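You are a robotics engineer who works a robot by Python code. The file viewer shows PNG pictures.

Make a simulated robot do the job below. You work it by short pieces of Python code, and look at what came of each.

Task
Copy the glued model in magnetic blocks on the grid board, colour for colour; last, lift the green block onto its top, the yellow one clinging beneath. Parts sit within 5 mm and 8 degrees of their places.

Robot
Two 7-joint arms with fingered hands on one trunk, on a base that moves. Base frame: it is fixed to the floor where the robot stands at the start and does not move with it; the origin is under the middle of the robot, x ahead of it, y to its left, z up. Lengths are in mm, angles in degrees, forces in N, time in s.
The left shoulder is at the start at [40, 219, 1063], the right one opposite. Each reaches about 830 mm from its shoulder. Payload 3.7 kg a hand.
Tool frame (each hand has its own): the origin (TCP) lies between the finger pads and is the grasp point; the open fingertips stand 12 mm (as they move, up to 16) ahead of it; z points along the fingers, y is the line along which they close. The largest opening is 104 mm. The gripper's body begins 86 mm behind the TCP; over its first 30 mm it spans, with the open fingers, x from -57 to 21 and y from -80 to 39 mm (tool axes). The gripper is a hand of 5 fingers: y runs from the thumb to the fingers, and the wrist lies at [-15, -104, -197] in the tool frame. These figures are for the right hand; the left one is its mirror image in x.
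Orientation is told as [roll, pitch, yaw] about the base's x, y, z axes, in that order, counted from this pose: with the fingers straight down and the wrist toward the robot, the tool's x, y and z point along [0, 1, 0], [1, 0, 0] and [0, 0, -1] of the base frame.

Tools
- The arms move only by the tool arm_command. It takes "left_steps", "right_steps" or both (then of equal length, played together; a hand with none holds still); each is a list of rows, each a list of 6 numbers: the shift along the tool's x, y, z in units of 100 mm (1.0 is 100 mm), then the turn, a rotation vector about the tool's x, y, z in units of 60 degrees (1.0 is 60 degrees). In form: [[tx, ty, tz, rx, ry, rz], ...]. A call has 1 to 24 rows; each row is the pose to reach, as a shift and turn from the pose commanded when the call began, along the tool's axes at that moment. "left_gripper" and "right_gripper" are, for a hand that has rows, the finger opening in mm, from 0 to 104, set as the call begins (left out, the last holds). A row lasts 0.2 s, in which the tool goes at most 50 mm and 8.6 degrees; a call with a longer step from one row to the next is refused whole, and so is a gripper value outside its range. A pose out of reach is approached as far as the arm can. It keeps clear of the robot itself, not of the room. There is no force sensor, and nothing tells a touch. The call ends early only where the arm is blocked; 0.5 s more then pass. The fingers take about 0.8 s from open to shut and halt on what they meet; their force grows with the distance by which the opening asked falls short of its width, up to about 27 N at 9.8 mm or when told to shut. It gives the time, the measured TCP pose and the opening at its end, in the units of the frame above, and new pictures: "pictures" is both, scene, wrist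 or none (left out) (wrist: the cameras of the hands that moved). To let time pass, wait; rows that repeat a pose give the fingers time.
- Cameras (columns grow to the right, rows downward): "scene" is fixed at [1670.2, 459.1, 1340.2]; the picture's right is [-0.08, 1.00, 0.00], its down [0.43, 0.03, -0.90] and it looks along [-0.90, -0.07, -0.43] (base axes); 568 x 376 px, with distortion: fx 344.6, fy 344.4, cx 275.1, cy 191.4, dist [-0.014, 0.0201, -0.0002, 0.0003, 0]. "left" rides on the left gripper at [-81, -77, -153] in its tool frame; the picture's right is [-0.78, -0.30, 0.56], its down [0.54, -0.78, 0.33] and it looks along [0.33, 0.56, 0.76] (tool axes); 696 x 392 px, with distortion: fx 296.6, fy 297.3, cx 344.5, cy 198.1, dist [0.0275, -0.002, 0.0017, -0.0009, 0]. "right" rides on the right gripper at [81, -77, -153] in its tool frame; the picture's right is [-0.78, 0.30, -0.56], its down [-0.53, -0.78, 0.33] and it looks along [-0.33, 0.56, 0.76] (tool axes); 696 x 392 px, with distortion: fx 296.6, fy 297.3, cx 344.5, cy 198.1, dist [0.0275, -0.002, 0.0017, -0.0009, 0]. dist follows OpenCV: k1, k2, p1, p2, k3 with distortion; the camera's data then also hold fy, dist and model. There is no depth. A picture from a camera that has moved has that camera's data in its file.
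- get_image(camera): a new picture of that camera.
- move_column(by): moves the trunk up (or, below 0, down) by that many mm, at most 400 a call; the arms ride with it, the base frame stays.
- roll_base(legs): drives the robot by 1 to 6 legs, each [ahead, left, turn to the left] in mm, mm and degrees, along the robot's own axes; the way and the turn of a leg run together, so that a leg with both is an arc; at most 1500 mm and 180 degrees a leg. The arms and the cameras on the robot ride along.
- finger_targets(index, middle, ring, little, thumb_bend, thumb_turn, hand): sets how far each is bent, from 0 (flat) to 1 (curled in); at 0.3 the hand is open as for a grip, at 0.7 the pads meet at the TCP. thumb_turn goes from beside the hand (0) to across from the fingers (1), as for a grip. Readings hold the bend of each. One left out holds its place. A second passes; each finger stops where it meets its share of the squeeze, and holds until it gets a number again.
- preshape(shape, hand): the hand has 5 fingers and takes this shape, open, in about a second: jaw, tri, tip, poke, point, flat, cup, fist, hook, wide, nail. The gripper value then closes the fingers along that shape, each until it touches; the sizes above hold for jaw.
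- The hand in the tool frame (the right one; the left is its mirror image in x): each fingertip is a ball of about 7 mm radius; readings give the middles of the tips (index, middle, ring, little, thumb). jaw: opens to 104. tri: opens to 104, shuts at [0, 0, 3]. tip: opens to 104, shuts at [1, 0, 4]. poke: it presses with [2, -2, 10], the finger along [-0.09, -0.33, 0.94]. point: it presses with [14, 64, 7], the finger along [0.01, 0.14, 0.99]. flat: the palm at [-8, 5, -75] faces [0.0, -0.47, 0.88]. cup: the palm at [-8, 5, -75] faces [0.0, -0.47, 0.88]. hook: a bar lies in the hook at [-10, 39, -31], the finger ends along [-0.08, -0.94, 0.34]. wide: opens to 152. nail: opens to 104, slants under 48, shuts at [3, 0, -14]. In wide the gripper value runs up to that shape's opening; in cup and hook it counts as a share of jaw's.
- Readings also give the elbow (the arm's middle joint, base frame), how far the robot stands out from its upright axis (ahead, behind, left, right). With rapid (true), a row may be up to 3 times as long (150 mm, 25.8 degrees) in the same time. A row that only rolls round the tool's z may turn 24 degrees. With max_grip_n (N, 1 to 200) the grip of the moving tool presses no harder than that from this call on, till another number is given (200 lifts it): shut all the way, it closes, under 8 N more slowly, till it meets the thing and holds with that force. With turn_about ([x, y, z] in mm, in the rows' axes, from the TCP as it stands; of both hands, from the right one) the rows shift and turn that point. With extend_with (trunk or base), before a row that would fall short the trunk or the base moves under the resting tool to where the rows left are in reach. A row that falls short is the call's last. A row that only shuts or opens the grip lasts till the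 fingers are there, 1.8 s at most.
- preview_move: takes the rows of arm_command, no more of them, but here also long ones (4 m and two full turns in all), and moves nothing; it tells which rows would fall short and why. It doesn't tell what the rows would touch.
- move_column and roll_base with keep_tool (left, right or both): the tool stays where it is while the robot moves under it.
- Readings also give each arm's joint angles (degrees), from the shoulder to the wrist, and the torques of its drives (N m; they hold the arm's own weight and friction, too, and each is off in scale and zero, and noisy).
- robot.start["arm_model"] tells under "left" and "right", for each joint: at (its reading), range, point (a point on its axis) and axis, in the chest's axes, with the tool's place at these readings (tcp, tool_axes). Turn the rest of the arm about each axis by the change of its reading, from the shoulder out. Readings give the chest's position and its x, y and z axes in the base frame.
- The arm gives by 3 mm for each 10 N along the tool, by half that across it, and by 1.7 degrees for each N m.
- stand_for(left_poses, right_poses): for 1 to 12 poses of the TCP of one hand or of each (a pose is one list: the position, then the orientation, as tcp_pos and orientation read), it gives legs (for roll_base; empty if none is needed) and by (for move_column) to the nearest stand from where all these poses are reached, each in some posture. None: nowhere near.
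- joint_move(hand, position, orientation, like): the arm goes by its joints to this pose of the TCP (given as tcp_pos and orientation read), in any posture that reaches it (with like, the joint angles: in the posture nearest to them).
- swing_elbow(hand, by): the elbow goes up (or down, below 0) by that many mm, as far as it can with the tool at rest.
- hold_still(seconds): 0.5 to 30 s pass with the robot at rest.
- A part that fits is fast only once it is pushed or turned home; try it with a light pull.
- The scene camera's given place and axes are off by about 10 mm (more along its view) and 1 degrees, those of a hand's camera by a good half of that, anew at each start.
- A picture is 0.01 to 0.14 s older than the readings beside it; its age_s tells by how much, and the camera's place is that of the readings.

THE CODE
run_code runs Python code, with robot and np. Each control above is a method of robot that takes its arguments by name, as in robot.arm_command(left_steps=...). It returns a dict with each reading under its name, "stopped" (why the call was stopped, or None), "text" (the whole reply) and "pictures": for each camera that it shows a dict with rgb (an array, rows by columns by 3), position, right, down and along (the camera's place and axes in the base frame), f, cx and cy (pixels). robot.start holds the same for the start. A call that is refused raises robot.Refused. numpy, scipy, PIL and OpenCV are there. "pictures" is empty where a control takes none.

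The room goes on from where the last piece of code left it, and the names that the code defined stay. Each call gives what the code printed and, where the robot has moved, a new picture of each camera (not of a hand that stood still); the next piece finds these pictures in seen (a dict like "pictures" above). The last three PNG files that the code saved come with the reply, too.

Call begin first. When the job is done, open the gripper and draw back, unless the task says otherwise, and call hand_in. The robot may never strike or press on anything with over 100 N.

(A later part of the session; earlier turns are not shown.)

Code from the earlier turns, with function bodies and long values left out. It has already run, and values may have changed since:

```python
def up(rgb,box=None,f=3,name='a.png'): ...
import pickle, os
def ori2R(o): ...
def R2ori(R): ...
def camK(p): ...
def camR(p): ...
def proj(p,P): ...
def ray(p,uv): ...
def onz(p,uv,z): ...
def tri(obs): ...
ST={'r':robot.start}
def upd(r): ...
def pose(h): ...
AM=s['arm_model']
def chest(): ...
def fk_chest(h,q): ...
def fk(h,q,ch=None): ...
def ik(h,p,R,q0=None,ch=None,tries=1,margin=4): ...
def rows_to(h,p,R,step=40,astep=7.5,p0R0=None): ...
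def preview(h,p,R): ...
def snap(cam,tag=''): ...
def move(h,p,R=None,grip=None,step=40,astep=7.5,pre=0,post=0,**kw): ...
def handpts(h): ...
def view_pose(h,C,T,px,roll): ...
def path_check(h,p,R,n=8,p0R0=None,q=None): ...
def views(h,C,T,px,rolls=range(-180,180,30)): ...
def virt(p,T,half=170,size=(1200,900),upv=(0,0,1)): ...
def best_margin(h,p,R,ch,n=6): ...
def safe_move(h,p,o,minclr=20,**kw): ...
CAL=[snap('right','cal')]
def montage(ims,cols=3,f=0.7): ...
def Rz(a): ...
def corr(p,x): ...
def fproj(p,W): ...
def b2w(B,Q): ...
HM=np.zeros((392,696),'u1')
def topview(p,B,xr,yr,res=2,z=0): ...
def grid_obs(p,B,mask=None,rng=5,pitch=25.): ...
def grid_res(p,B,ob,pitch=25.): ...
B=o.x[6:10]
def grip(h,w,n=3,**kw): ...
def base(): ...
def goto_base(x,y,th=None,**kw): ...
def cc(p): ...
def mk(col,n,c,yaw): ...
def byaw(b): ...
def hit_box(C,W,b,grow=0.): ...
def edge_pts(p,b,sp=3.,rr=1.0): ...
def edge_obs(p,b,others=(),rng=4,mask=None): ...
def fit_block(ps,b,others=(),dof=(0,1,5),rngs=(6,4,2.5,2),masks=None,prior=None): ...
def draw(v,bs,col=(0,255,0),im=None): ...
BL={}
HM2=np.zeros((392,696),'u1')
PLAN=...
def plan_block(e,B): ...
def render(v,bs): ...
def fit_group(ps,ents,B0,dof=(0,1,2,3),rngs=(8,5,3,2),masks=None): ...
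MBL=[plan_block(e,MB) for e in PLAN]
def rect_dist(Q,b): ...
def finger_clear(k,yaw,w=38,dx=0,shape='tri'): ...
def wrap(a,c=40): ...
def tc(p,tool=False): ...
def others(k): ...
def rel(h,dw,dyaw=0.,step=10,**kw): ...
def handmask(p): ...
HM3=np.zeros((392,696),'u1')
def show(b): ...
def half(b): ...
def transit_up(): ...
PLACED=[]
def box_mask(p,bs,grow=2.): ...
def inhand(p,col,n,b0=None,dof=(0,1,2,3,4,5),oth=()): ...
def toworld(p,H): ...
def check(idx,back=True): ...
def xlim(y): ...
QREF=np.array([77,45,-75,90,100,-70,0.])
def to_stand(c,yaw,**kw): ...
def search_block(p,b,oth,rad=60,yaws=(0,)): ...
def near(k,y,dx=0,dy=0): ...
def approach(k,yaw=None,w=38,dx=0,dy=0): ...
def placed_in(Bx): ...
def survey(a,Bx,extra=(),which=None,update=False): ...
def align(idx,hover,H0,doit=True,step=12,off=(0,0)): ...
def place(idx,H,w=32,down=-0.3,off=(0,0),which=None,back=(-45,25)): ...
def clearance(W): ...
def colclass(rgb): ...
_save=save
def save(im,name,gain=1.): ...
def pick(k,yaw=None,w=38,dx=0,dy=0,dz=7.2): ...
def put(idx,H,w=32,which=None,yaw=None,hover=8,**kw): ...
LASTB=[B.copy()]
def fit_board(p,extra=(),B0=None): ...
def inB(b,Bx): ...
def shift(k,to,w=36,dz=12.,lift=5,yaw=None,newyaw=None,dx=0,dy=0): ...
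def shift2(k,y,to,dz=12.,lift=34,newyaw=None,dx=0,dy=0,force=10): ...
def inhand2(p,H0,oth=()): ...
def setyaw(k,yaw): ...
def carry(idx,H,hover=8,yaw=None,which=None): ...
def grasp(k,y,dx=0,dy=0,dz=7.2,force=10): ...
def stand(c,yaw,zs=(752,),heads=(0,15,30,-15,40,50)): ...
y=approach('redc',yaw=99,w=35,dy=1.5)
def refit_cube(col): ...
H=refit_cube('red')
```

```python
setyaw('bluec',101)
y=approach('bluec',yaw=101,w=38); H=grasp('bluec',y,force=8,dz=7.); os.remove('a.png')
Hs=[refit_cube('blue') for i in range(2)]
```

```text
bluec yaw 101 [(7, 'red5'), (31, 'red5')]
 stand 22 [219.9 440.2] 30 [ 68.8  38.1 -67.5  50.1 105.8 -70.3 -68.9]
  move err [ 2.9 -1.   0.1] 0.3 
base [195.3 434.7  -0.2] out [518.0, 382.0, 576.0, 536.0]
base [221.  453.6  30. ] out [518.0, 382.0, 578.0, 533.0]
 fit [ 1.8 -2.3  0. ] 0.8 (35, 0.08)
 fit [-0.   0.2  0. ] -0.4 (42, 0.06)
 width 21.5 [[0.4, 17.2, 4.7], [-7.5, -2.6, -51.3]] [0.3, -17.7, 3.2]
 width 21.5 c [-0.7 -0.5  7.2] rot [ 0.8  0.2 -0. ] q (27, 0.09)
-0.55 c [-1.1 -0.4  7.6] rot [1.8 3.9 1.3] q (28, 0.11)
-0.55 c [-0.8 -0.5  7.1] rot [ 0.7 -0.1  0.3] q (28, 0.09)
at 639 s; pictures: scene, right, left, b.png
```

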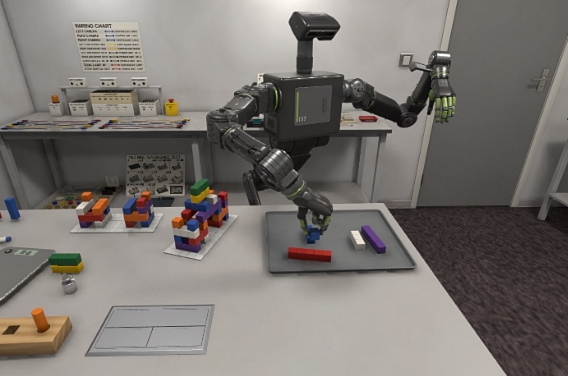

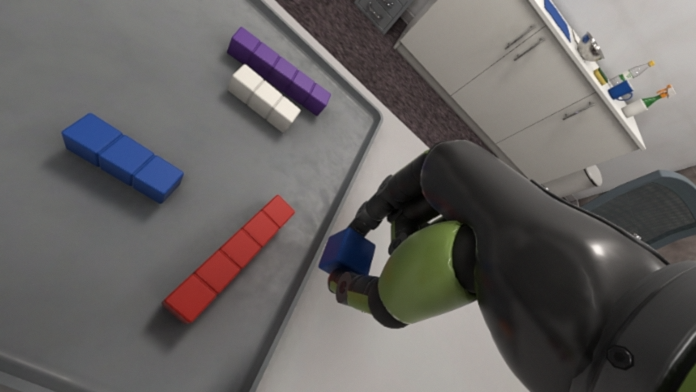

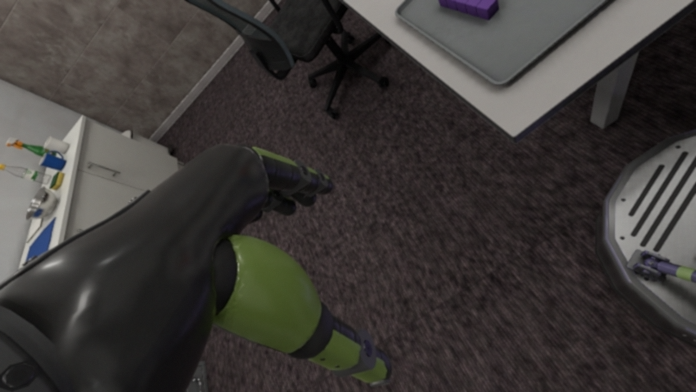

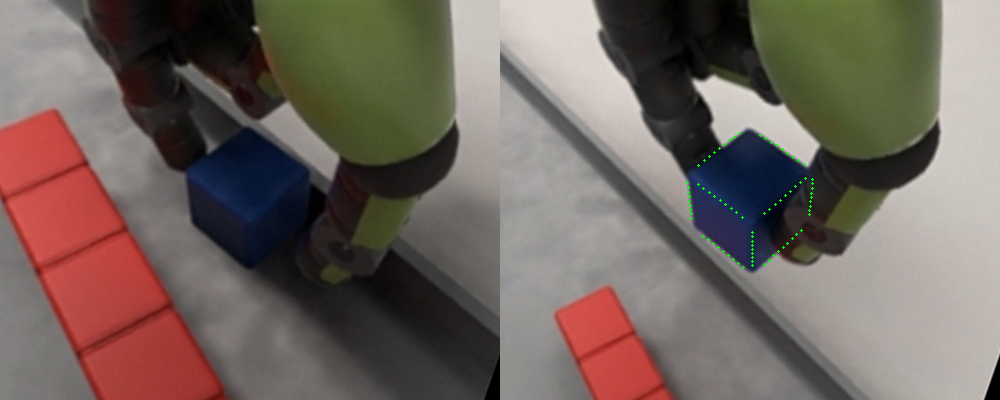

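```python
H['c'][2]=7.8
put(15,H,w=36,which=[8,9,12],hover=14,back=(-25,20),down=-0.5)
```

```text
base [221.2 451.5   0.2] out [528.0, 378.0, 574.0, 513.0]
base [ 216.4 -108.8   -0.2] out [528.0, 378.0, 575.0, 512.0]
 hand c [-1.4  0.   7.8] rot [ 0.8  0.2 -0. ] q (21, 0.1) | board [ 0.5 -0.8  0.8  0.3] (7, 11, 488) 0.06 | off [ 0.2 -1.4 58.7] -0.3
   #8 white3 err [ 0.2 -0.7] yaw -0.1 q (74, 0.15)
   #9 orange3 err [0.4 0.3] yaw 3.3 q (82, 0.12)
   #12 orange1 err [0.7 0.1] yaw -0.9 q (38, 0.08)
 hand c [-1.4 -0.1  7.8] rot [ 0.8  0.2 -0. ] q (21, 0.05) | board [ 0.5 -0.9  0.9  0.2] (8, 11, 480) 0.06 | off [ 0.3 -1.4 58.6] -0.2
 hand c [-1.8 -0.1  7.8] rot [ 0.8  0.2 -0.1] q (27, 0.08) | board [ 1.  -1.4  1.5  0.2] (6, 10, 459) 0.07 | off [ 0.3  0.4 13.9] -0.2
 hand c [-1.8  0.   7.8] rot [ 0.8  0.2 -0.1] q (25, 0.12) | board [ 1.  -1.4  1.5  0.2] (6, 10, 462) 0.07 | off [ 0.2  0.5 13.9] -0.3
 hand c [-1.8 -0.3  7.8] rot [ 0.8  0.2 -0.1] q (23, 0.1) | board [ 0.2 -1.6  1.9  0.3] (6, 10, 460) 0.07 | off [0.  0.3 0.6] 0.2
 open 36.7 [[-0.6, 25.1, 4.2], [-8.5, -4.5, -47.8]] [-0.2, -25.9, 3.0]
 board [ 2.1 -0.5  1.4  0.2] (8, 15, 424) 0.06
   #8 white3 err [-3.  -0.9] yaw -0.6 q (44, 0.17)
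   #9 orange3 err [0.1 0.2] yaw 3.3 q (73, 0.09)
   #12 orange1 err [ 1.1 -0. ] yaw -1.0 q (37, 0.09)
   #15 blue1 err [-0.  -0.1] yaw 4.0 q (41, 0.25)
at 654 s; pictures: scene, right, left, a.png
```

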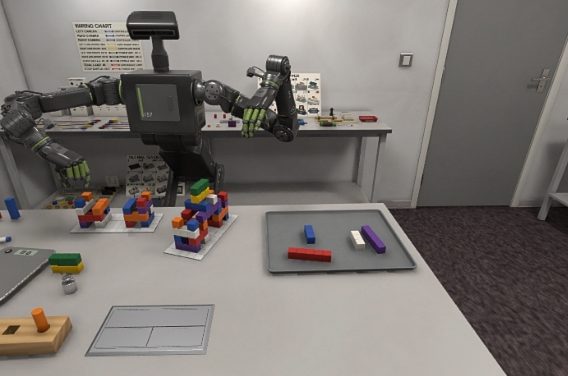

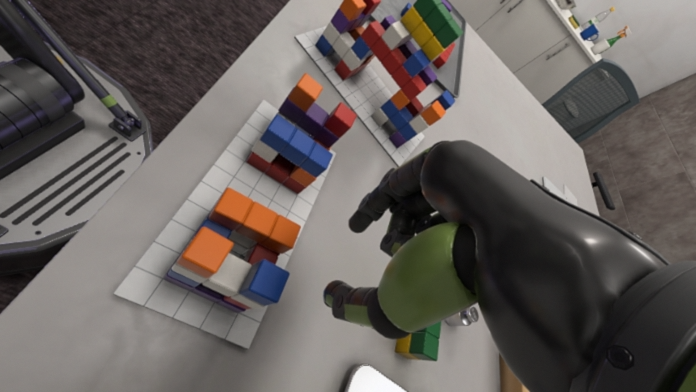

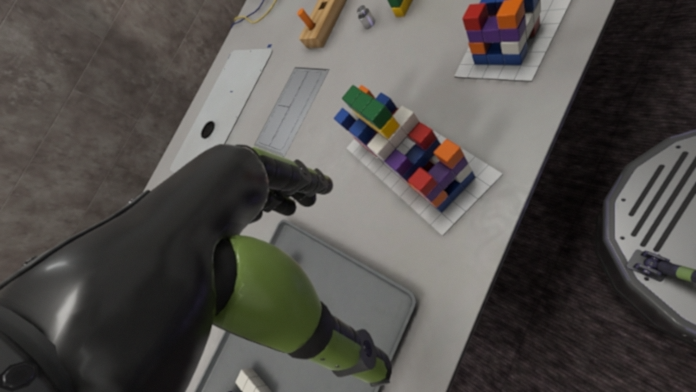

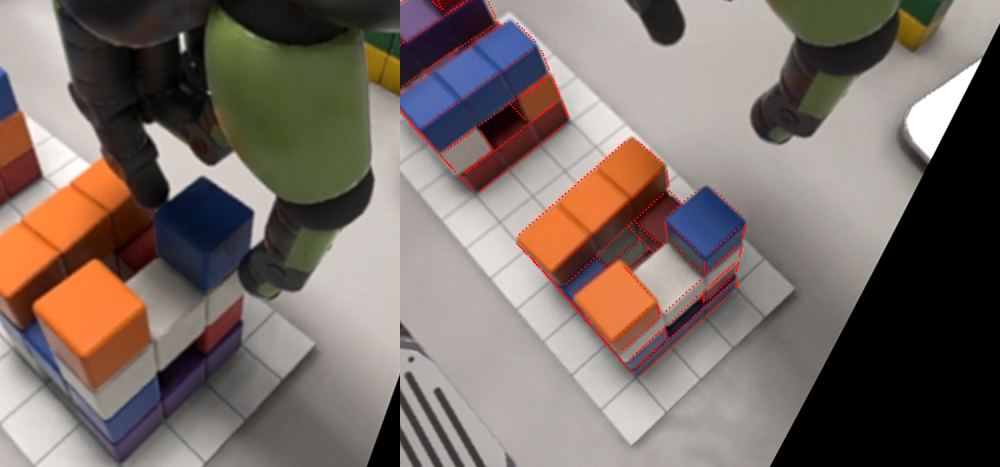

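```python
transit_up(); upd(robot.preshape(shape='tri',hand='right')); grip('right',38,n=1)
y=approach('red5',w=38); H=grasp('red5',y,force=14); os.remove('a.png')
```

```text
red5 yaw -4 [(89, 'blueB'), (31, 'blueB')]
 stand 25 [196.6 716.3] 0 [ 70.9  38.3 -80.5  79.5  46.6 -60.2  53.8]
  move err [ 0.7  0.5 -3. ] 0.6 
base [198.8 718.9  -0.7] out [510.0, 378.0, 573.0, 502.0]
 fit [-0.8 -0.3  0. ] 0.3 (124, 0.12)
 fit [ 2.1 -0.1  0. ] 0.1 (72, 0.12)
 width 21.5 [[7.3, 16.0, 3.8], [-9.4, 15.6, 3.6]] [1.3, -19.8, 3.1]
 width 20.2 c [ 2.3 -2.8  6.7] rot [-1.   1.4  1.4] q (71, 0.11)
at 676 s; pictures: scene, right, left, b.png
```

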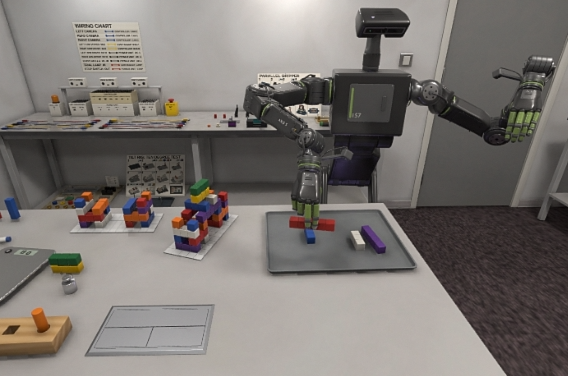

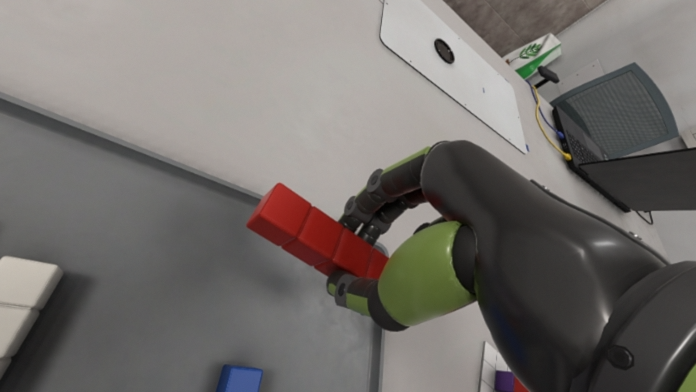

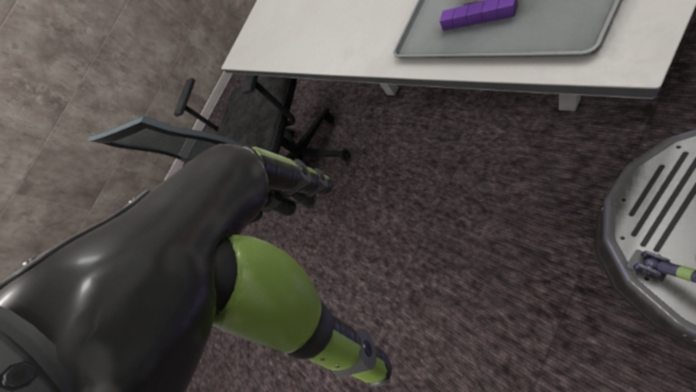

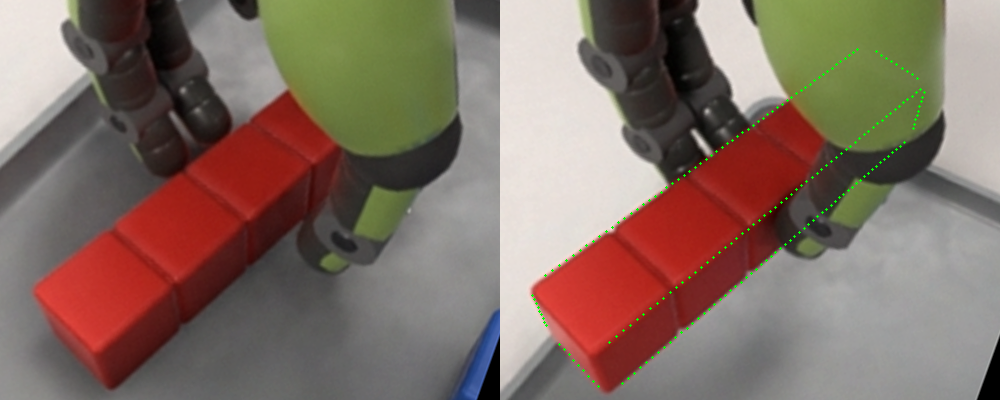

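```python
put(16,H,w=36,which=[9,10,11,13,14],hover=14,back=(-45,35),down=-0.5)
```

```text
base [177.  -22.9   0.6] out [503.0, 374.0, 569.0, 517.0]
  move err [ 1.8  2.6 -0.3] 0.2 
 hand c [ 2.2 -2.5  6.7] rot [-1.   1.4  1.2] q (56, 0.16) | board [ 0.2 -0.3  0.6  0.3] (6, 14, 245) 0.08 | off [ 2.1  2.6 59.4] -1.5
   #9 orange3 err [0.3 1.1] yaw 4.0 q (26, 0.12)
   #10 blue3 err [-0.1  0.6] yaw 0.2 q (39, 0.08)
   #11 purple3 err [-2.4 -0.3] yaw 0.4 q (21, 0.09)
   #13 orange1 err [-0.6  0.1] yaw -1.5 q (39, 0.16)
   #14 red1 err [-2.1 -0.1] yaw -1.8 q (38, 0.07)
 hand c [ 2.2 -2.6  6.7] rot [-1.   1.4  1.3] q (56, 0.16) | board [ 0.2 -0.3  0.5  0.4] (6, 14, 262) 0.08 | off [ 2.1  2.7 59.5] -1.6
 hand c [ 2.2 -2.7  6.7] rot [-1.   1.4  1.1] q (60, 0.15) | board [-0.3  0.9 -0.2  0.2] (6, 12, 202) 0.08 | off [-0.2 -0.2 14.4] 0.2
 hand c [ 2.2 -2.7  6.7] rot [-1.   1.4  1.1] q (62, 0.16) | board [-0.3  0.9 -0.2  0.3] (6, 12, 207) 0.08 | off [-0.2 -0.2 14.4] 0.1
 hand c [ 2.  -2.4  6.7] rot [-1.   1.4  1.4] q (61, 0.22) | board [-1.5  0.7 -0.4  0.3] (4, 12, 188) 0.08 | off [-0.2 -0.6 -0.8] -0.1
 open 36.2 [[9.2, 25.0, 4.4], [-9.4, 25.4, 4.0]] [-0.5, -26.0, 3.6]
 board [-0.2  0.7 -0.9  0.3] (6, 14, 368) 0.08
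   #9 orange3 err [0.6 0.5] yaw 3.0 q (37, 0.13)
   #10 blue3 err [-0.1 -0. ] yaw 1.1 q (35, 0.13)
   #11 purple3 err [-0.6  0.1] yaw -0.6 q (24, 0.08)
   #13 orange1 err [ 0.1 -0.1] yaw -1.6 q (46, 0.15)
   #14 red1 err [-1.  -0.2] yaw -0.0 q (43, 0.12)
   #16 red5 err [-0.9 -1.1] yaw -1.3 q (94, 0.26)
at 691 s; pictures: scene, right, left, a.png
```

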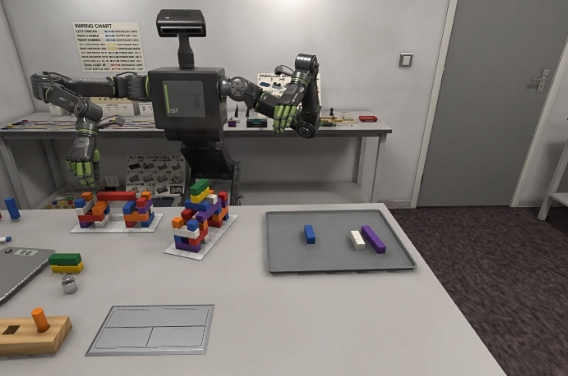

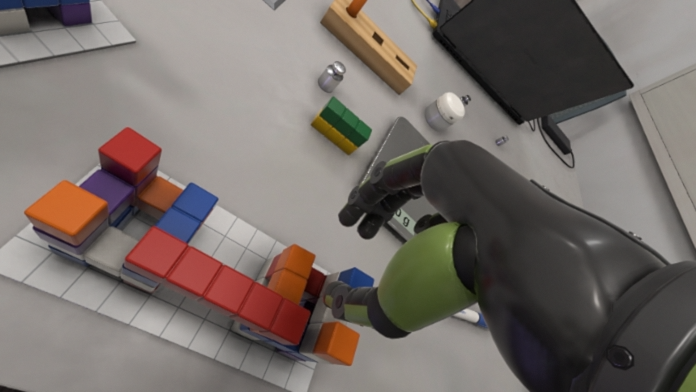

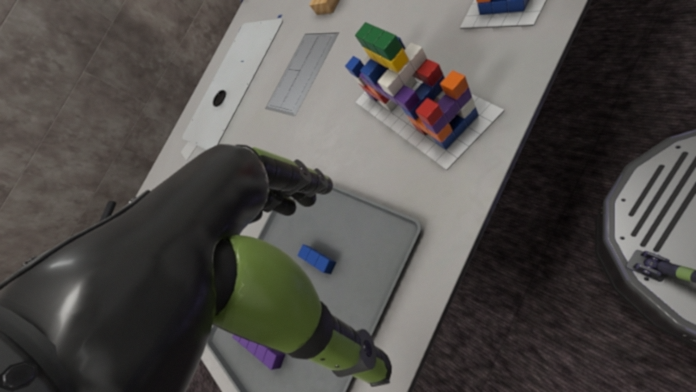

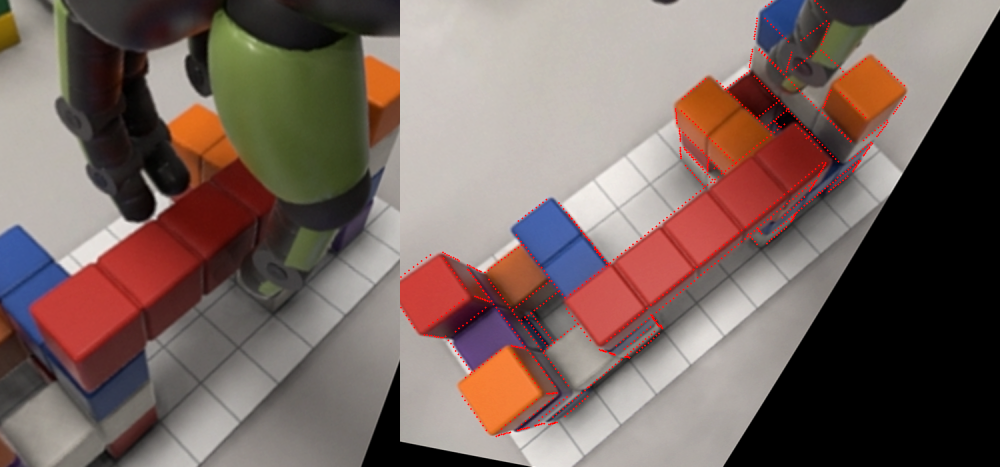

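```python
y=approach('purple5',w=34,dy=1.5);print(finger_clear('purple5',y,34)); H=grasp('purple5',y,force=14,dy=1.5,dz=8.5); os.remove('a.png')
```

```text
purple5 yaw 106 [(53, 'whiteB'), (0, 'whiteB')]
 stand 24 [173.9 711.3] 15 [ 66.5  37.7 -70.7  71.9 104.4 -70.8 -65.5]
base [181.8 715.4   0.4] out [517.0, 373.0, 572.0, 518.0]
base [173.9 711.3  14.5] out [517.0, 372.0, 570.0, 519.0]
 fit [ 2.2 -1.5  0. ] -0.0 (93, 0.13)
 fit [-0.6  0.8  0. ] -0.2 (60, 0.16)
[(52, 'whiteB'), (-1, 'whiteB')]
 width 21.5 [[7.9, 16.3, 3.3], [-7.7, 15.9, 4.0]] [0.2, -18.3, 1.6]
 width 21.6 c [-0.7 -1.7  8.6] rot [0.4 1.9 0.4] q (62, 0.1)
at 709 s; pictures: scene, right, left, b.png
```

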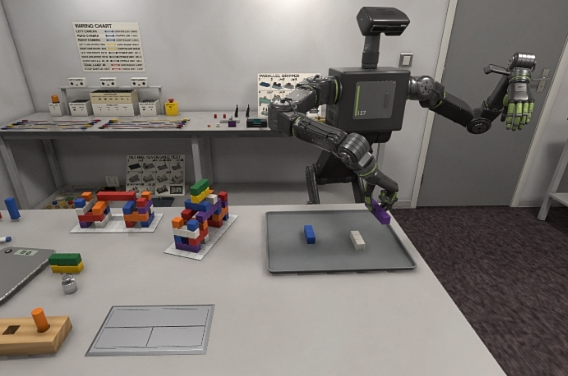

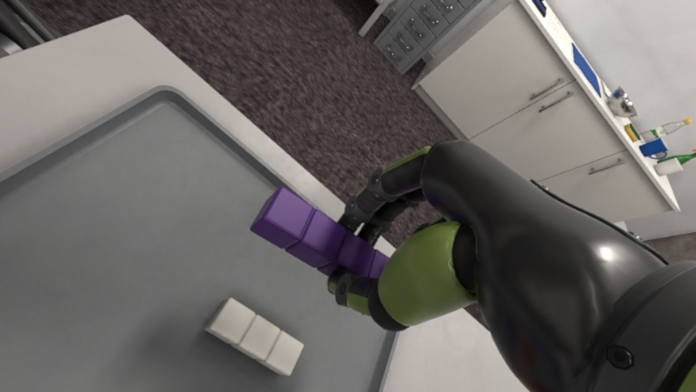

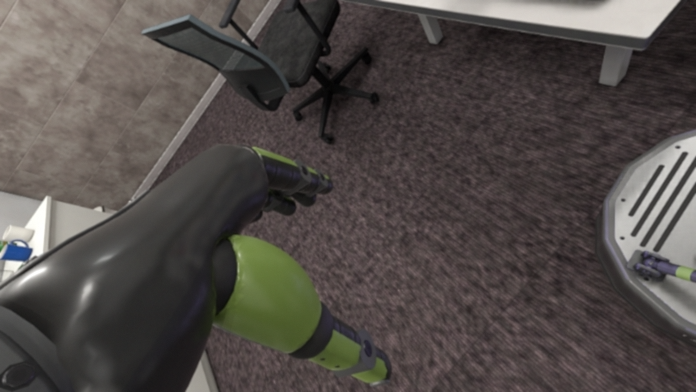

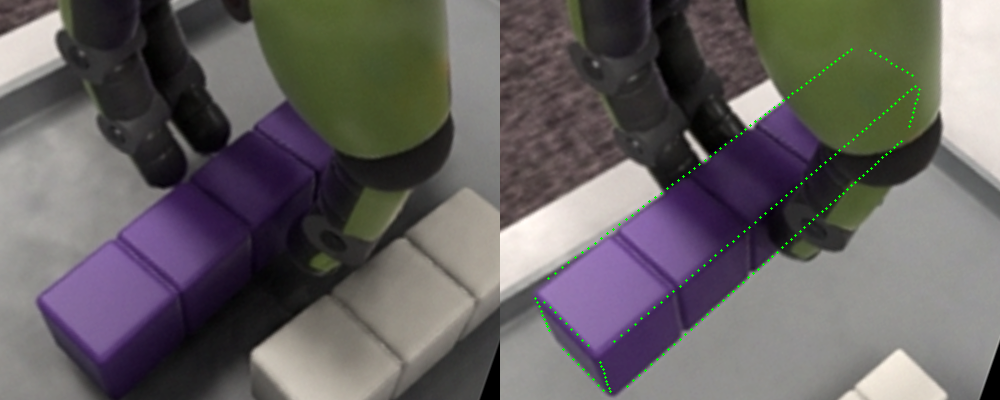

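```python
PLACED[16]['c']=PLACED[16]['c']+Rz(B[3])@[-.8,-.9,0];PLACED[16]['R']=Rz(-1.1)@PLACED[16]['R']
put(17,H,w=32,which=[9,10,13,14,16],hover=14,back=(-45,20),down=-0.5)
```

```text
base [172.7 711.3   0.3] out [507.0, 371.0, 570.0, 519.0]
base [206.4 -12.5   0.2] out [507.0, 371.0, 570.0, 518.0]
 hand c [-0.7 -1.8  8.6] rot [ 0.4  1.9 -0.9] q (66, 0.18) | board [0.5 0.4 0.1 0.3] (1, 12, 273) 0.08 | off [ 0.3 -0.2 58.9] 0.7
   #9 orange3 err [0.  0.8] yaw 2.8 q (33, 0.1)
   #10 blue3 err [-0.4  0.6] yaw -0.0 q (29, 0.08)
   #13 orange1 err [ 0. -0.] yaw -1.4 q (33, 0.11)
   #14 red1 err [-1.3 -0.2] yaw -2.3 q (36, 0.12)
   #16 red5 err [-1.1 -1. ] yaw -1.1 q (61, 0.11)
 hand c [-0.7 -1.8  8.6] rot [ 0.4  1.9 -0.8] q (64, 0.19) | board [0.5 0.4 0.2 0.2] (2, 12, 269) 0.08 | off [ 0.3 -0.2 58.8] 0.7
 hand c [-0.5 -1.9  8.6] rot [ 0.4  1.9 -0.9] q (55, 0.13) | board [0.4 1.  0.9 0.3] (3, 7, 210) 0.1 | off [ 0.7  0.5 13.2] 0.2
 hand c [-0.5 -1.9  8.6] rot [ 0.4  1.9 -0.9] q (58, 0.11) | board [0.4 1.  0.9 0.3] (4, 7, 205) 0.1 | off [ 0.6  0.6 13.2] 0.1
 hand c [-0.5 -1.8  8.6] rot [ 0.4  1.9 -0.9] q (51, 0.09) | board [0.9 1.1 0.1 0.3] (2, 7, 185) 0.09 | off [ 0.4 -0.5  0.5] 0.0
 open 31.9 [[8.9, 22.5, 4.4], [-8.8, 23.3, 4.1]] [-0.1, -23.6, 3.1]
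 board [-0.7 -0.3  0.4  0.2] (2, 5, 266) 0.09
   #9 orange3 err [-0.   0.6] yaw 2.6 q (23, 0.05)
   #10 blue3 err [0.  0.3] yaw -0.5 q (18, 0.04)
   #13 orange1 err [-0.4 -0.4] yaw -1.7 q (29, 0.19)
   #14 red1 err [-1.6 -0.2] yaw 0.6 q (34, 0.16)
   #16 red5 err [-1.3 -0.9] yaw -1.0 q (82, 0.34)
   #17 purple5 err [-0.2 -0.4] yaw -1.1 q (91, 0.22)
at 726 s; pictures: scene, right, left, a.png
```

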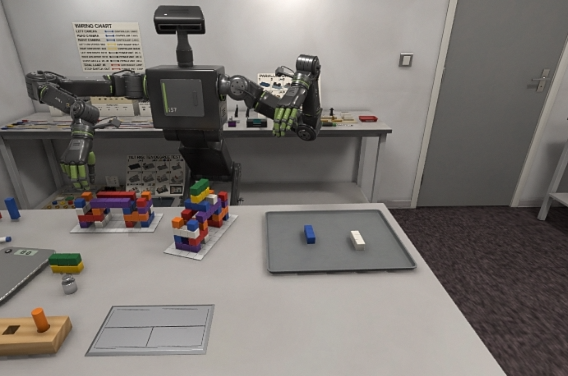

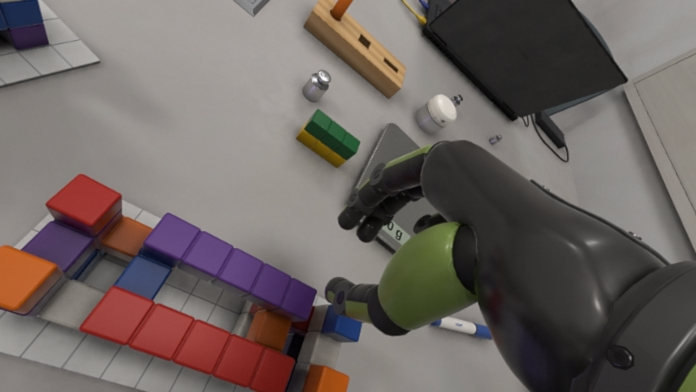

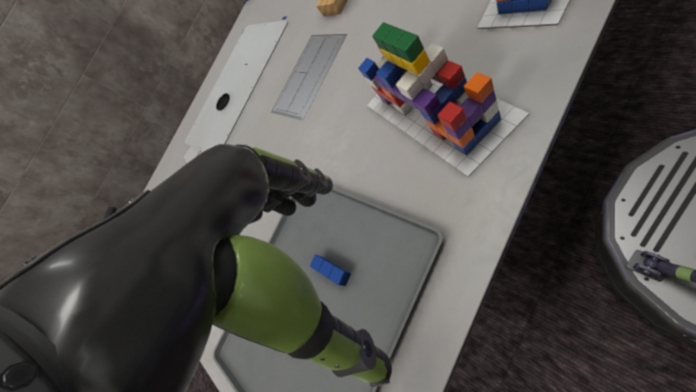

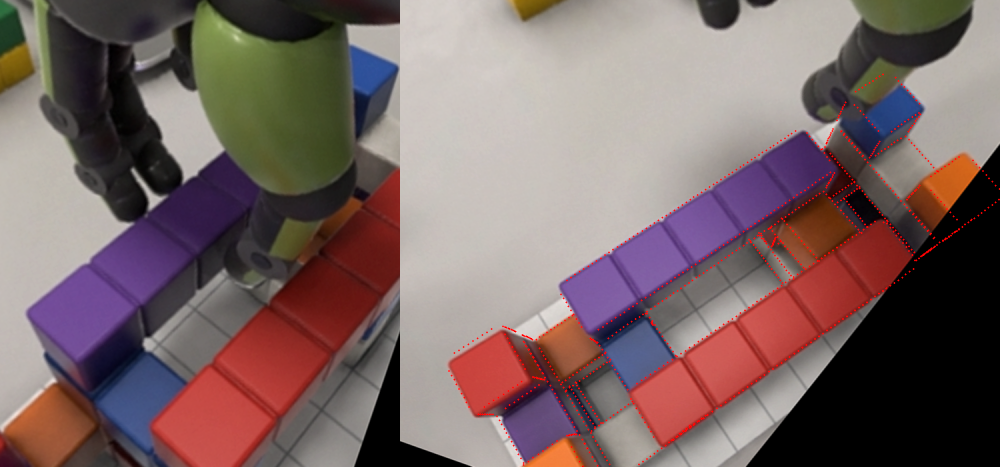

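```python
PLACED[17]['R']=Rz(-1.)@PLACED[17]['R'];PLACED[14]['c']=PLACED[14]['c']+Rz(B[3])@[-1.3,-.2,0];PLACED[11]['c']=PLACED[11]['c']+Rz(B[3])@[-1.,-.3,0]
H=pick('blueB')
put(18,H,w=36,which=[16,17],hover=14,back=(-45,25),down=-0.4)
```

```text
blueB yaw 98 [(86, 'whiteB'), (149, 'whiteB')]
 stand 25 [187.1 657.2] 0 [ 67.2  35.  -70.2  67.3 105.8 -76.2 -73.7]
base [188.9 658.6  -0.6] out [533.0, 370.0, 568.0, 512.0]
 fit [ 1.5 -1.7  0. ] 0.2 (68, 0.08)
 fit [-0.2  0.7  0. ] 0.1 (60, 0.12)
 width 22.4 [[8.3, 17.8, 4.3], [-8.2, 16.8, 3.9]] [0.4, -18.4, 3.2]
 width 22.7 c [-0.7 -1.4  7.7] rot [1.3 1.8 0.6] q (53, 0.08)
base [201.7 -43.1   0.4] out [524.0, 369.0, 570.0, 516.0]
 hand c [ 0.6 -1.6  7.7] rot [1.3 1.8 0.4] q (33, 0.23) | board [ 1.8 -0.5 -0.5  0.3] (1, 10, 393) 0.05 | off [-1.8 -1.3 60.7] -0.9
   #16 red5 err [-1.2 -0.9] yaw -1.7 q (97, 0.34)
   #17 purple5 err [ 0.3 -0.1] yaw -1.2 q (45, 0.29)
 hand c [ 0.6 -1.6  7.7] rot [1.3 1.8 0.4] q (32, 0.14) | board [ 1.9 -0.5 -0.6  0.2] (1, 10, 386) 0.05 | off [-1.9 -1.3 60.7] -0.9
 hand c [ 0.1 -1.6  7.7] rot [ 1.3  1.8 -0.4] q (32, 0.21) | board [ 1.5  0.1 -0.2  0.2] (1, 10, 335) 0.06 | off [ 1.   0.8 13.9] 0.9
 hand c [-0.1 -1.5  7.7] rot [ 1.3  1.8 -1. ] q (27, 0.13) | board [ 1.4  0.  -0.1  0.2] (0, 10, 347) 0.06 | off [ 1.2  1.1 13.8] 1.5
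 hand c [-0.4 -1.7  7.7] rot [1.3 1.8 0.1] q (29, 0.1) | board [ 1.7 -1.3 -0.   0.1] (0, 10, 351) 0.06 | off [-0.   0.1 -0.3] -0.9
 open 36.9 [[9.0, 24.7, 3.8], [-8.6, 24.1, 2.9]] [-0.7, -26.5, 2.7]
 board [ 2.  -2.   0.4  0.3] (0, 9, 370) 0.05
   #16 red5 err [-1.  0.] yaw -1.2 q (73, 0.09)
   #17 purple5 err [ 0.1 -0.7] yaw -0.9 q (82, 0.11)
   #18 blue3 err [0.2 0.4] yaw -1.8 q (66, 0.22)
at 757 s; pictures: scene, right, left, a.png
```

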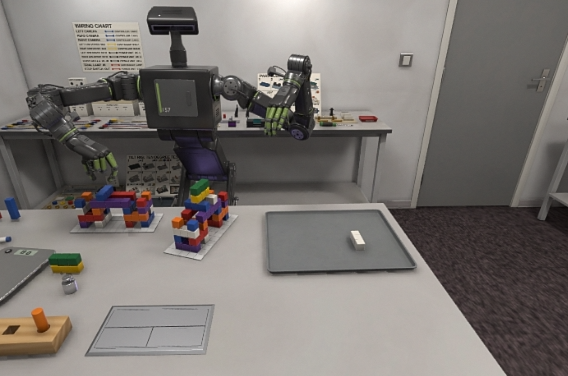

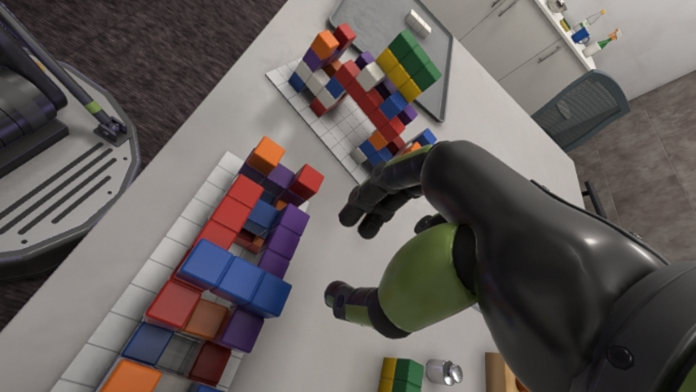

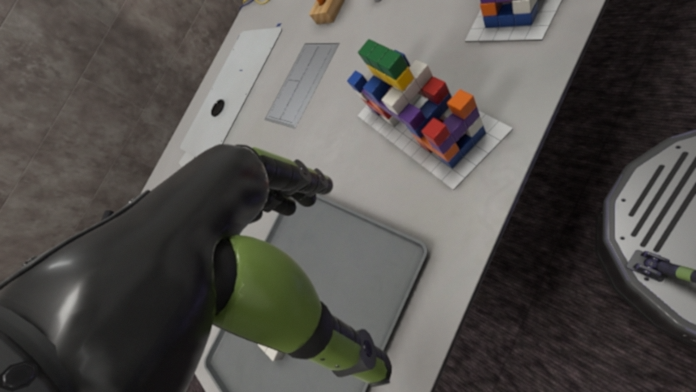

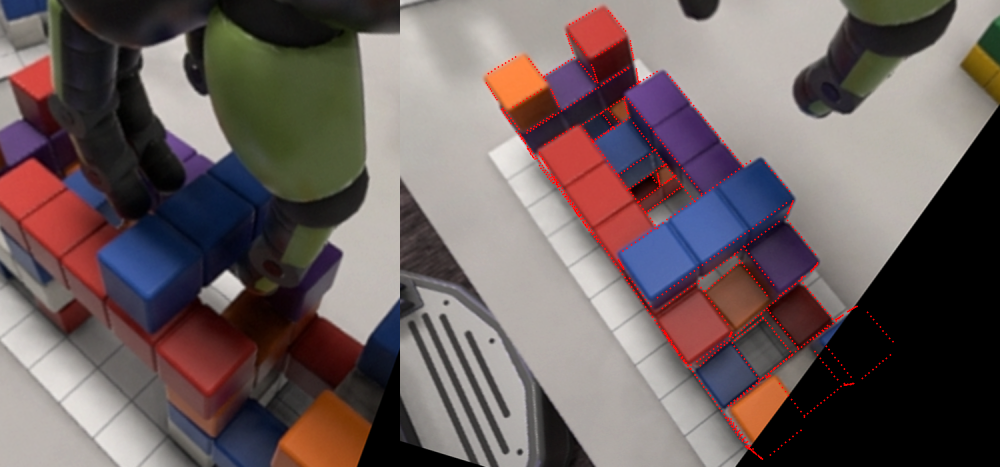

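```python
PLACED[18]['R']=Rz(-1.5)@PLACED[18]['R']
H=pick('whiteB')
put(19,H,w=32,which=[16,17,18],hover=14,back=(-45,10),down=-0.4)
```

```text
whiteB yaw 99 [(99, ''), (99, '')]
 stand 24 [185.9 661.9] 15 [ 66.2  40.1 -71.6  76.2 102.3 -65.7 -57.3]
base [190.7 664.7  -0.1] out [518.0, 368.0, 567.0, 526.0]
base [183.6 658.9  14.9] out [518.0, 368.0, 567.0, 524.0]
 fit [ 3.1 -0.8  0. ] 0.1 (69, 0.11)
 fit [-1.2 -0.5  0. ] 0.3 (41, 0.1)
 width 23.8 [[9.5, 17.8, 4.1], [-9.2, 18.1, 3.3]] [0.0, -17.7, 2.3]
  move err [-2.1 -1.3  2.1] 0.1 
 width 22.6 c [ 0.5 -1.2  7.3] rot [ 1.1 -0.3 -0. ] q (50, 0.12)
  move err [1.7 2.6 1. ] 0.1 
base [182.4 663.9   0.2] out [527.0, 367.0, 567.0, 516.0]
base [184.8  11.3  -0.2] out [527.0, 367.0, 568.0, 515.0]
 hand c [ 0.9 -1.3  7.3] rot [ 1.1 -0.3 -0.5] q (45, 0.16) | board [ 1.5 -0.3  0.   0.3] (2, 8, 307) 0.05 | off [-2.9  0.4 59. ] 0.4
   #16 red5 err [-1.4 -1.6] yaw -1.5 q (92, 0.25)
   #17 purple5 err [ 0. -0.] yaw -1.2 q (36, 0.05)
   #18 blue3 err [1.2 0.2] yaw -1.7 q (50, 0.13)
 hand c [ 0.9 -1.3  7.3] rot [ 1.1 -0.3 -0.6] q (41, 0.16) | board [ 1.6 -0.2 -0.1  0.3] (2, 8, 309) 0.06 | off [-2.9  0.3 59.1] 0.5
  move err [ 1.4 -0.4  2.6] 0.2 
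 hand c [ 1.  -1.3  7.3] rot [ 1.1 -0.3 -0.6] q (41, 0.11) | board [1.8 0.1 1.2 0.2] (2, 8, 267) 0.06 | off [ 1.  -0.8 15.3] -0.1
 hand c [ 0.9 -1.3  7.3] rot [ 1.1 -0.3 -0.2] q (38, 0.12) | board [1.8 0.1 1.4 0.2] (2, 8, 261) 0.06 | off [ 1.1 -0.7 15.1] -0.4
 hand c [ 0.6 -1.   7.3] rot [ 1.1 -0.3  0. ] q (31, 0.08) | board [ 1.3 -0.3 -0.5  0.4] (2, 8, 236) 0.05 | off [-1.2  0.4 -0.6] -0.4
 open 31.8 [[9.0, 23.3, 4.3], [-8.5, 22.8, 3.9]] [-0.8, -22.7, 2.7]
 board [ 0.7 -0.8  0.9  0.1] (1, 8, 288) 0.05
   #16 red5 err [-1.  -1.6] yaw -1.0 q (66, 0.11)
   #17 purple5 err [ 0.3 -0.6] yaw -0.8 q (48, 0.19)
   #18 blue3 err [0.1 0.1] yaw -1.7 q (55, 0.16)
   #19 white3 err [-1.3 -0.3] yaw 0.2 q (53, 0.12)
at 787 s; pictures: scene, right, left, a.png
```

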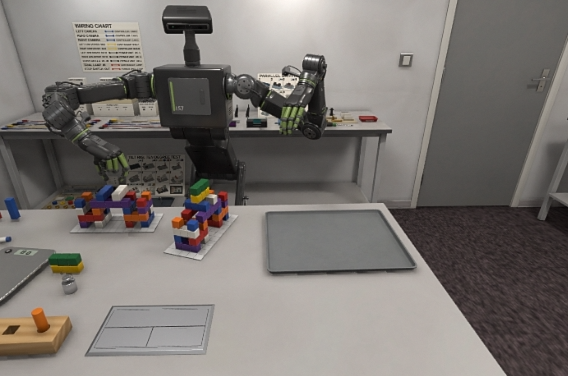

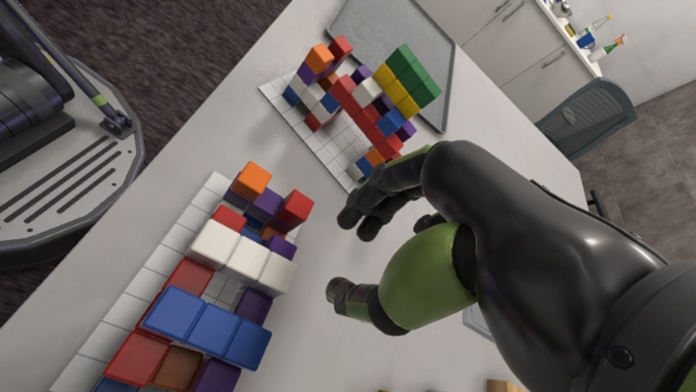

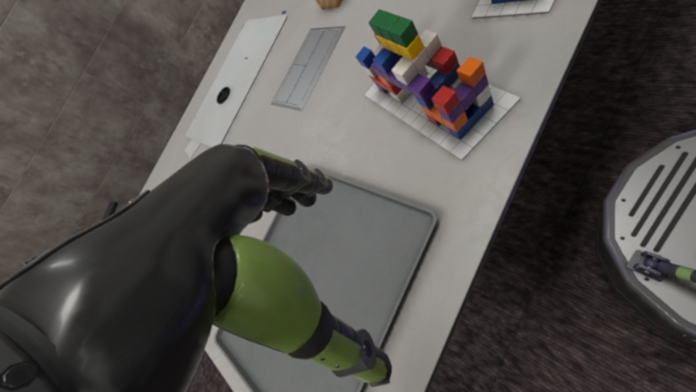

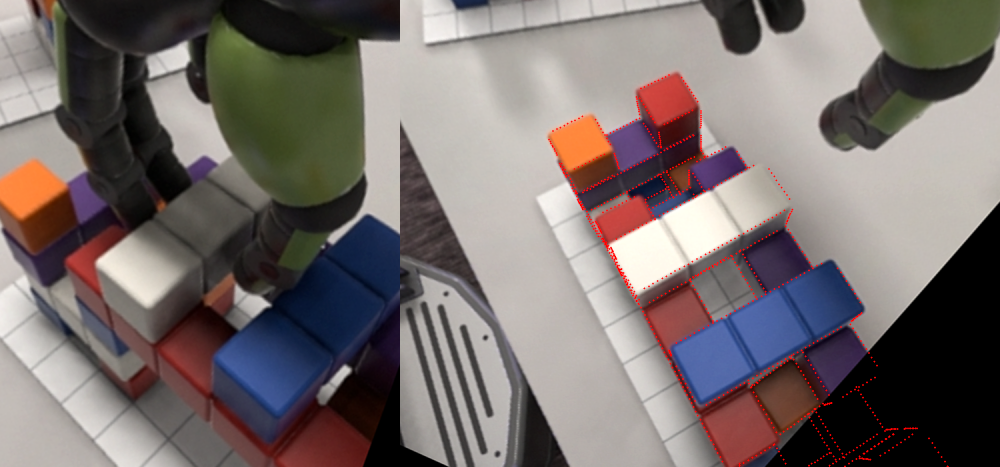

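```python
def clearance(W):
    c=(W[:,2]-730)[W[:,0]>470]; c=c.min() if len(c) else 999
    for b in MBL+PLACED:
        d=np.maximum(np.abs((W-b['c'])@b['R'])-half(b),0); c=min(c,np.linalg.norm(d,axis=1).min())
    return c
def tour(poses):
    out=[]
    for p,o in poses:
        if safe_move('right',p,o,minclr=30): out.append(snap('right','survey'))
    return out
p,R=pose('right');move('right',(p[0],p[1],960),R)
goto_base(200,-60,0)
SV=tour([((740,-250,940),(0,0,90)),((700,-330,930),(0,0,50)),((600,-260,930),(0,0,6)),((570,-200,930),(0,0,15)),((720,-250,960),(0,0,6)),((800,-200,960),(0,0,60))])
def full_survey(SV):
    qs=[]
    for a in SV:
        LASTB[0]=B.copy();Bx,n,q=fit_board(a); print('view',Bx-B,n,q)
        # express camera in nominal board pose
        c=tc(a);d=dict(c);Rr=Rz(B[3]-Bx[3]);d['position']=B[:3]+Rr@(c['position']-Bx[:3])
        for k in('right','down','along'): d[k]=Rr@c[k]
        qs.append(d)
    for i,b in enumerate(PLACED):
        F=fit_block(qs,b,[x for x in PLACED if x is not b],dof=(0,1,2,5),masks=[HM2]*len(qs),rngs=(4,3,2),prior=np.ones(6)*.2);c,yw=inB(F,B);e=PLAN[i]
        print(f'#{i} {e[0]}{e[1]} err {c-[e[2],e[3],12.3+25*e[4]]} yaw {yw:.1f} q {F["q"]}')
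    return qs
qs=full_survey(SV)
_save(montage([virt(q,B[:3]+[0,0,60],half=160,size=(500,380)) for q in qs],3,1),'a.png',1.1)
```

```text
base [200.6 -64.6   0.1] out [613.0, 367.0, 567.0, 452.0]
SKIP [ 570. -200.  930.] [ 0.  0. 15.] 8.8 61
view [1.3 0.2 0.3 0.1] (4, 11, 416) 0.04
view [0.6 0.1 0.4 0.4] (3, 11, 565) 0.07
view [0.  1.  0.3 0.4] (6, 12, 611) 0.05
view [ 0.1 -0.8  0.3  0.4] (1, 8, 337) 0.06
view [-0.4 -0.2  0.3  0.3] (0, 0, 329) 0.07
#0 purple3 err [-0.9 -1.4 -0.8] yaw -0.4 q (65, 0.12)
#1 white3 err [0.7 0.4 1.3] yaw 0.5 q (39, 0.07)
#2 red3 err [-0.4 -1.3 -1.2] yaw -0.9 q (48, 0.15)
#3 blue3 err [  3.5   3.9 -10.4] yaw 1.1 q (33, 0.12)
#4 white3 err [-0.1  0.1 -0.4] yaw -1.8 q (99, 0.19)
#5 blue3 err [ 0.4 -0.4  0.5] yaw 0.2 q (111, 0.14)
#6 red3 err [ 0.5  0.3 -0.6] yaw 1.3 q (69, 0.16)
#7 orange3 err [ 1.4  0.  -0.3] yaw 1.8 q (15, 0.03)
#8 white3 err [ 0.2 -0.9 -0.2] yaw -0.6 q (131, 0.19)
#9 orange3 err [ 1.3  1.  -1.6] yaw 3.1 q (84, 0.11)
#10 blue3 err [-2.2 -0.1  1.5] yaw 1.4 q (35, 0.14)
#11 purple3 err [-0.9  0.2 -0.7] yaw 0.2 q (90, 0.1)
#12 orange1 err [ 0.9 -0.1  0.1] yaw -1.3 q (145, 0.3)
#13 orange1 err [ 0.1  0.  -0.4] yaw -1.7 q (143, 0.16)
#14 red1 err [-1.2 -0.  -0. ] yaw -2.0 q (179, 0.16)
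#15 blue1 err [-0.3 -0.6  0.6] yaw 0.9 q (149, 0.13)
#16 red5 err [-1.  -0.8  0. ] yaw -1.1 q (322, 0.22)
#17 purple5 err [ 0.1 -0.5 -0.1] yaw -1.2 q (215, 0.17)
#18 blue3 err [ 0.4  0.5 -0.1] yaw -1.8 q (272, 0.17)
#19 white3 err [-1.2  0.2 -0.4] yaw 0.1 q (216, 0.23)
at 798 s; pictures: scene, right, left, a.png
```

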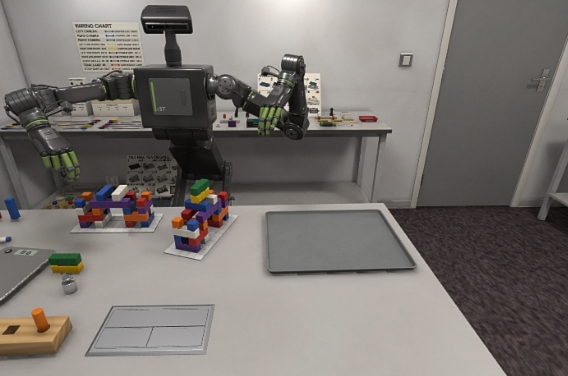

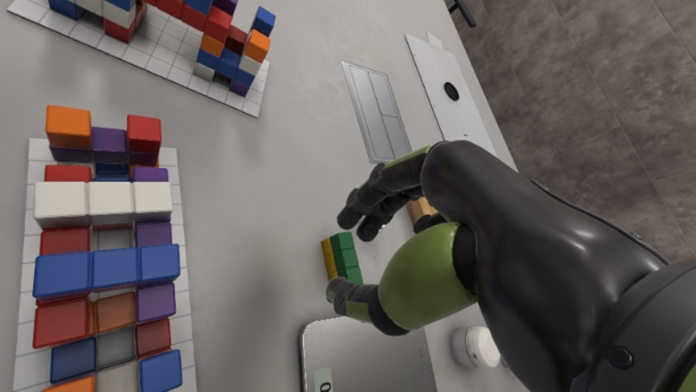

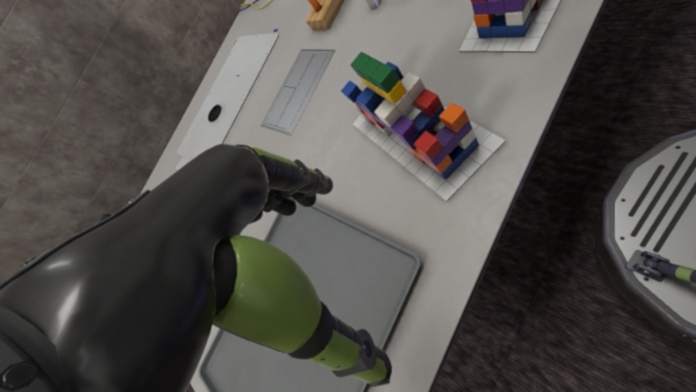

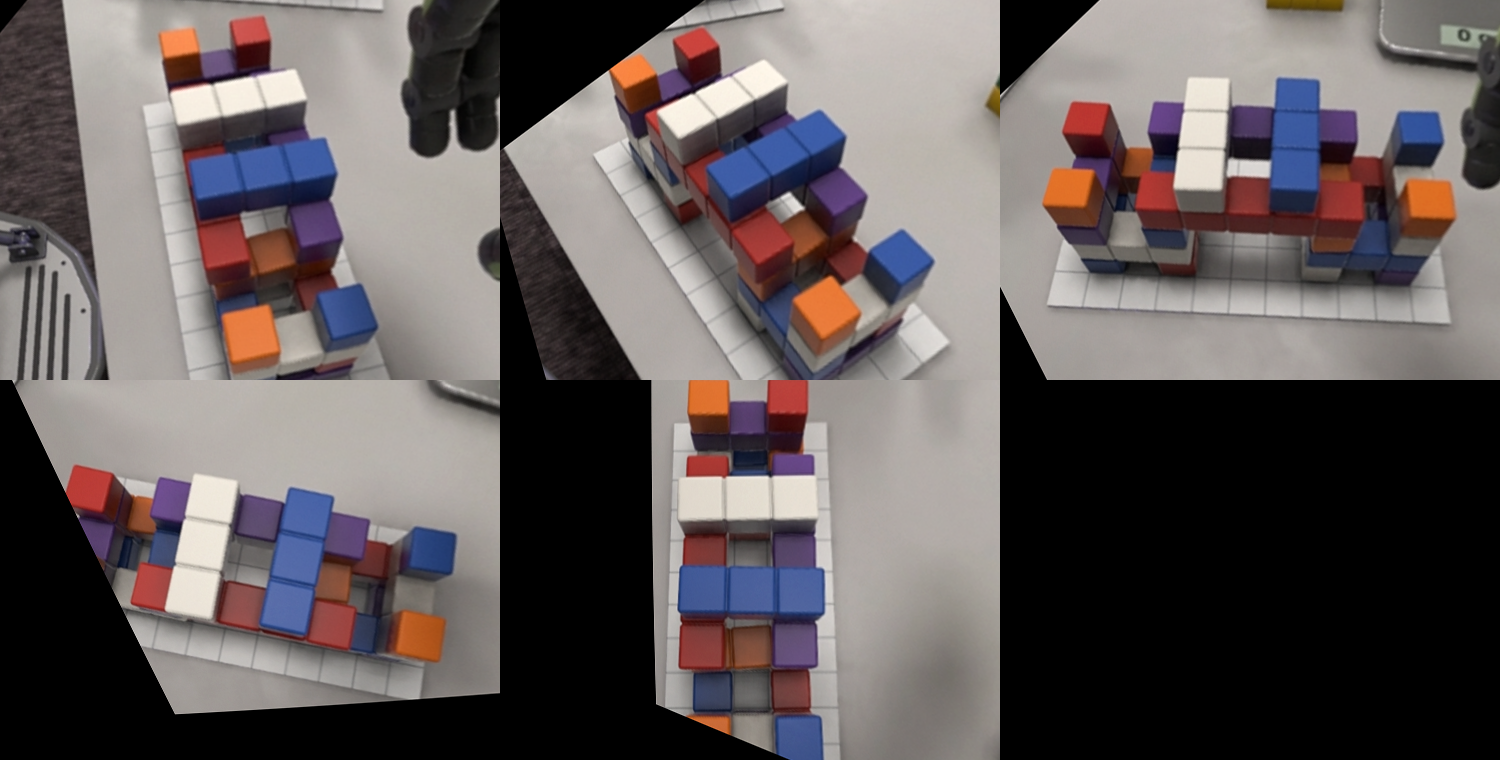

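```python
gp=[tc(p) for p in CAL]+[tc(p) for p in SV]
g0=onz(tc(CAL[-1]),[(272,38)],781)[0];print(g0)
GE=[('yellow',3,0,0,0,90),('green',3,0,0,1,90)]
GB,n,e=fit_group([tc(CAL[i]) for i in(2,9,10)],GE,[g0[0],g0[1],731,0],rngs=(10,6,4,2),masks=[HM]*3);print(GB,n,e)
Yb,Gb=[plan_block(e,GB) for e in GE]
ps2=[tc(p) for p in SV]
Gb=fit_block(ps2,Gb,[Yb]+PLACED,dof=(0,1,2,5),masks=[HM2]*len(ps2));Yb=fit_block(ps2,Yb,[Gb]+PLACED,dof=(0,1,2,5),masks=[HM2]*len(ps2))
print(Gb['c'],byaw(Gb),Gb['q'],Yb['c'],byaw(Yb),Yb['q'])
print(stand(Gb['c'],wrap(byaw(Gb)+90),zs=(775,)))
save(np.hstack([draw(virt(p,Gb['c'],half=150,size=(600,500)),[Gb,Yb],(255,0,0)) for p in(tc(CAL[10]),ps2[3])]),'a.png',1.2)
```

```text
[ 921.9 -167.   781. ]
[ 937.6 -172.1  727.1    5.6] 323 0.2064199752493821
[ 932.4 -172.9  770.1] 95.02110694779653 (261, 0.3) [ 932.3 -172.7  745.5] 95.19068030792438 (114, 0.12)
(23.5, array([ 266.9, -123.4]), 15, array([ 73.1,  37.7, -79.9,  81. ,  45.5, -66.4,  59.8]))
at 798 s; pictures: a.png
```

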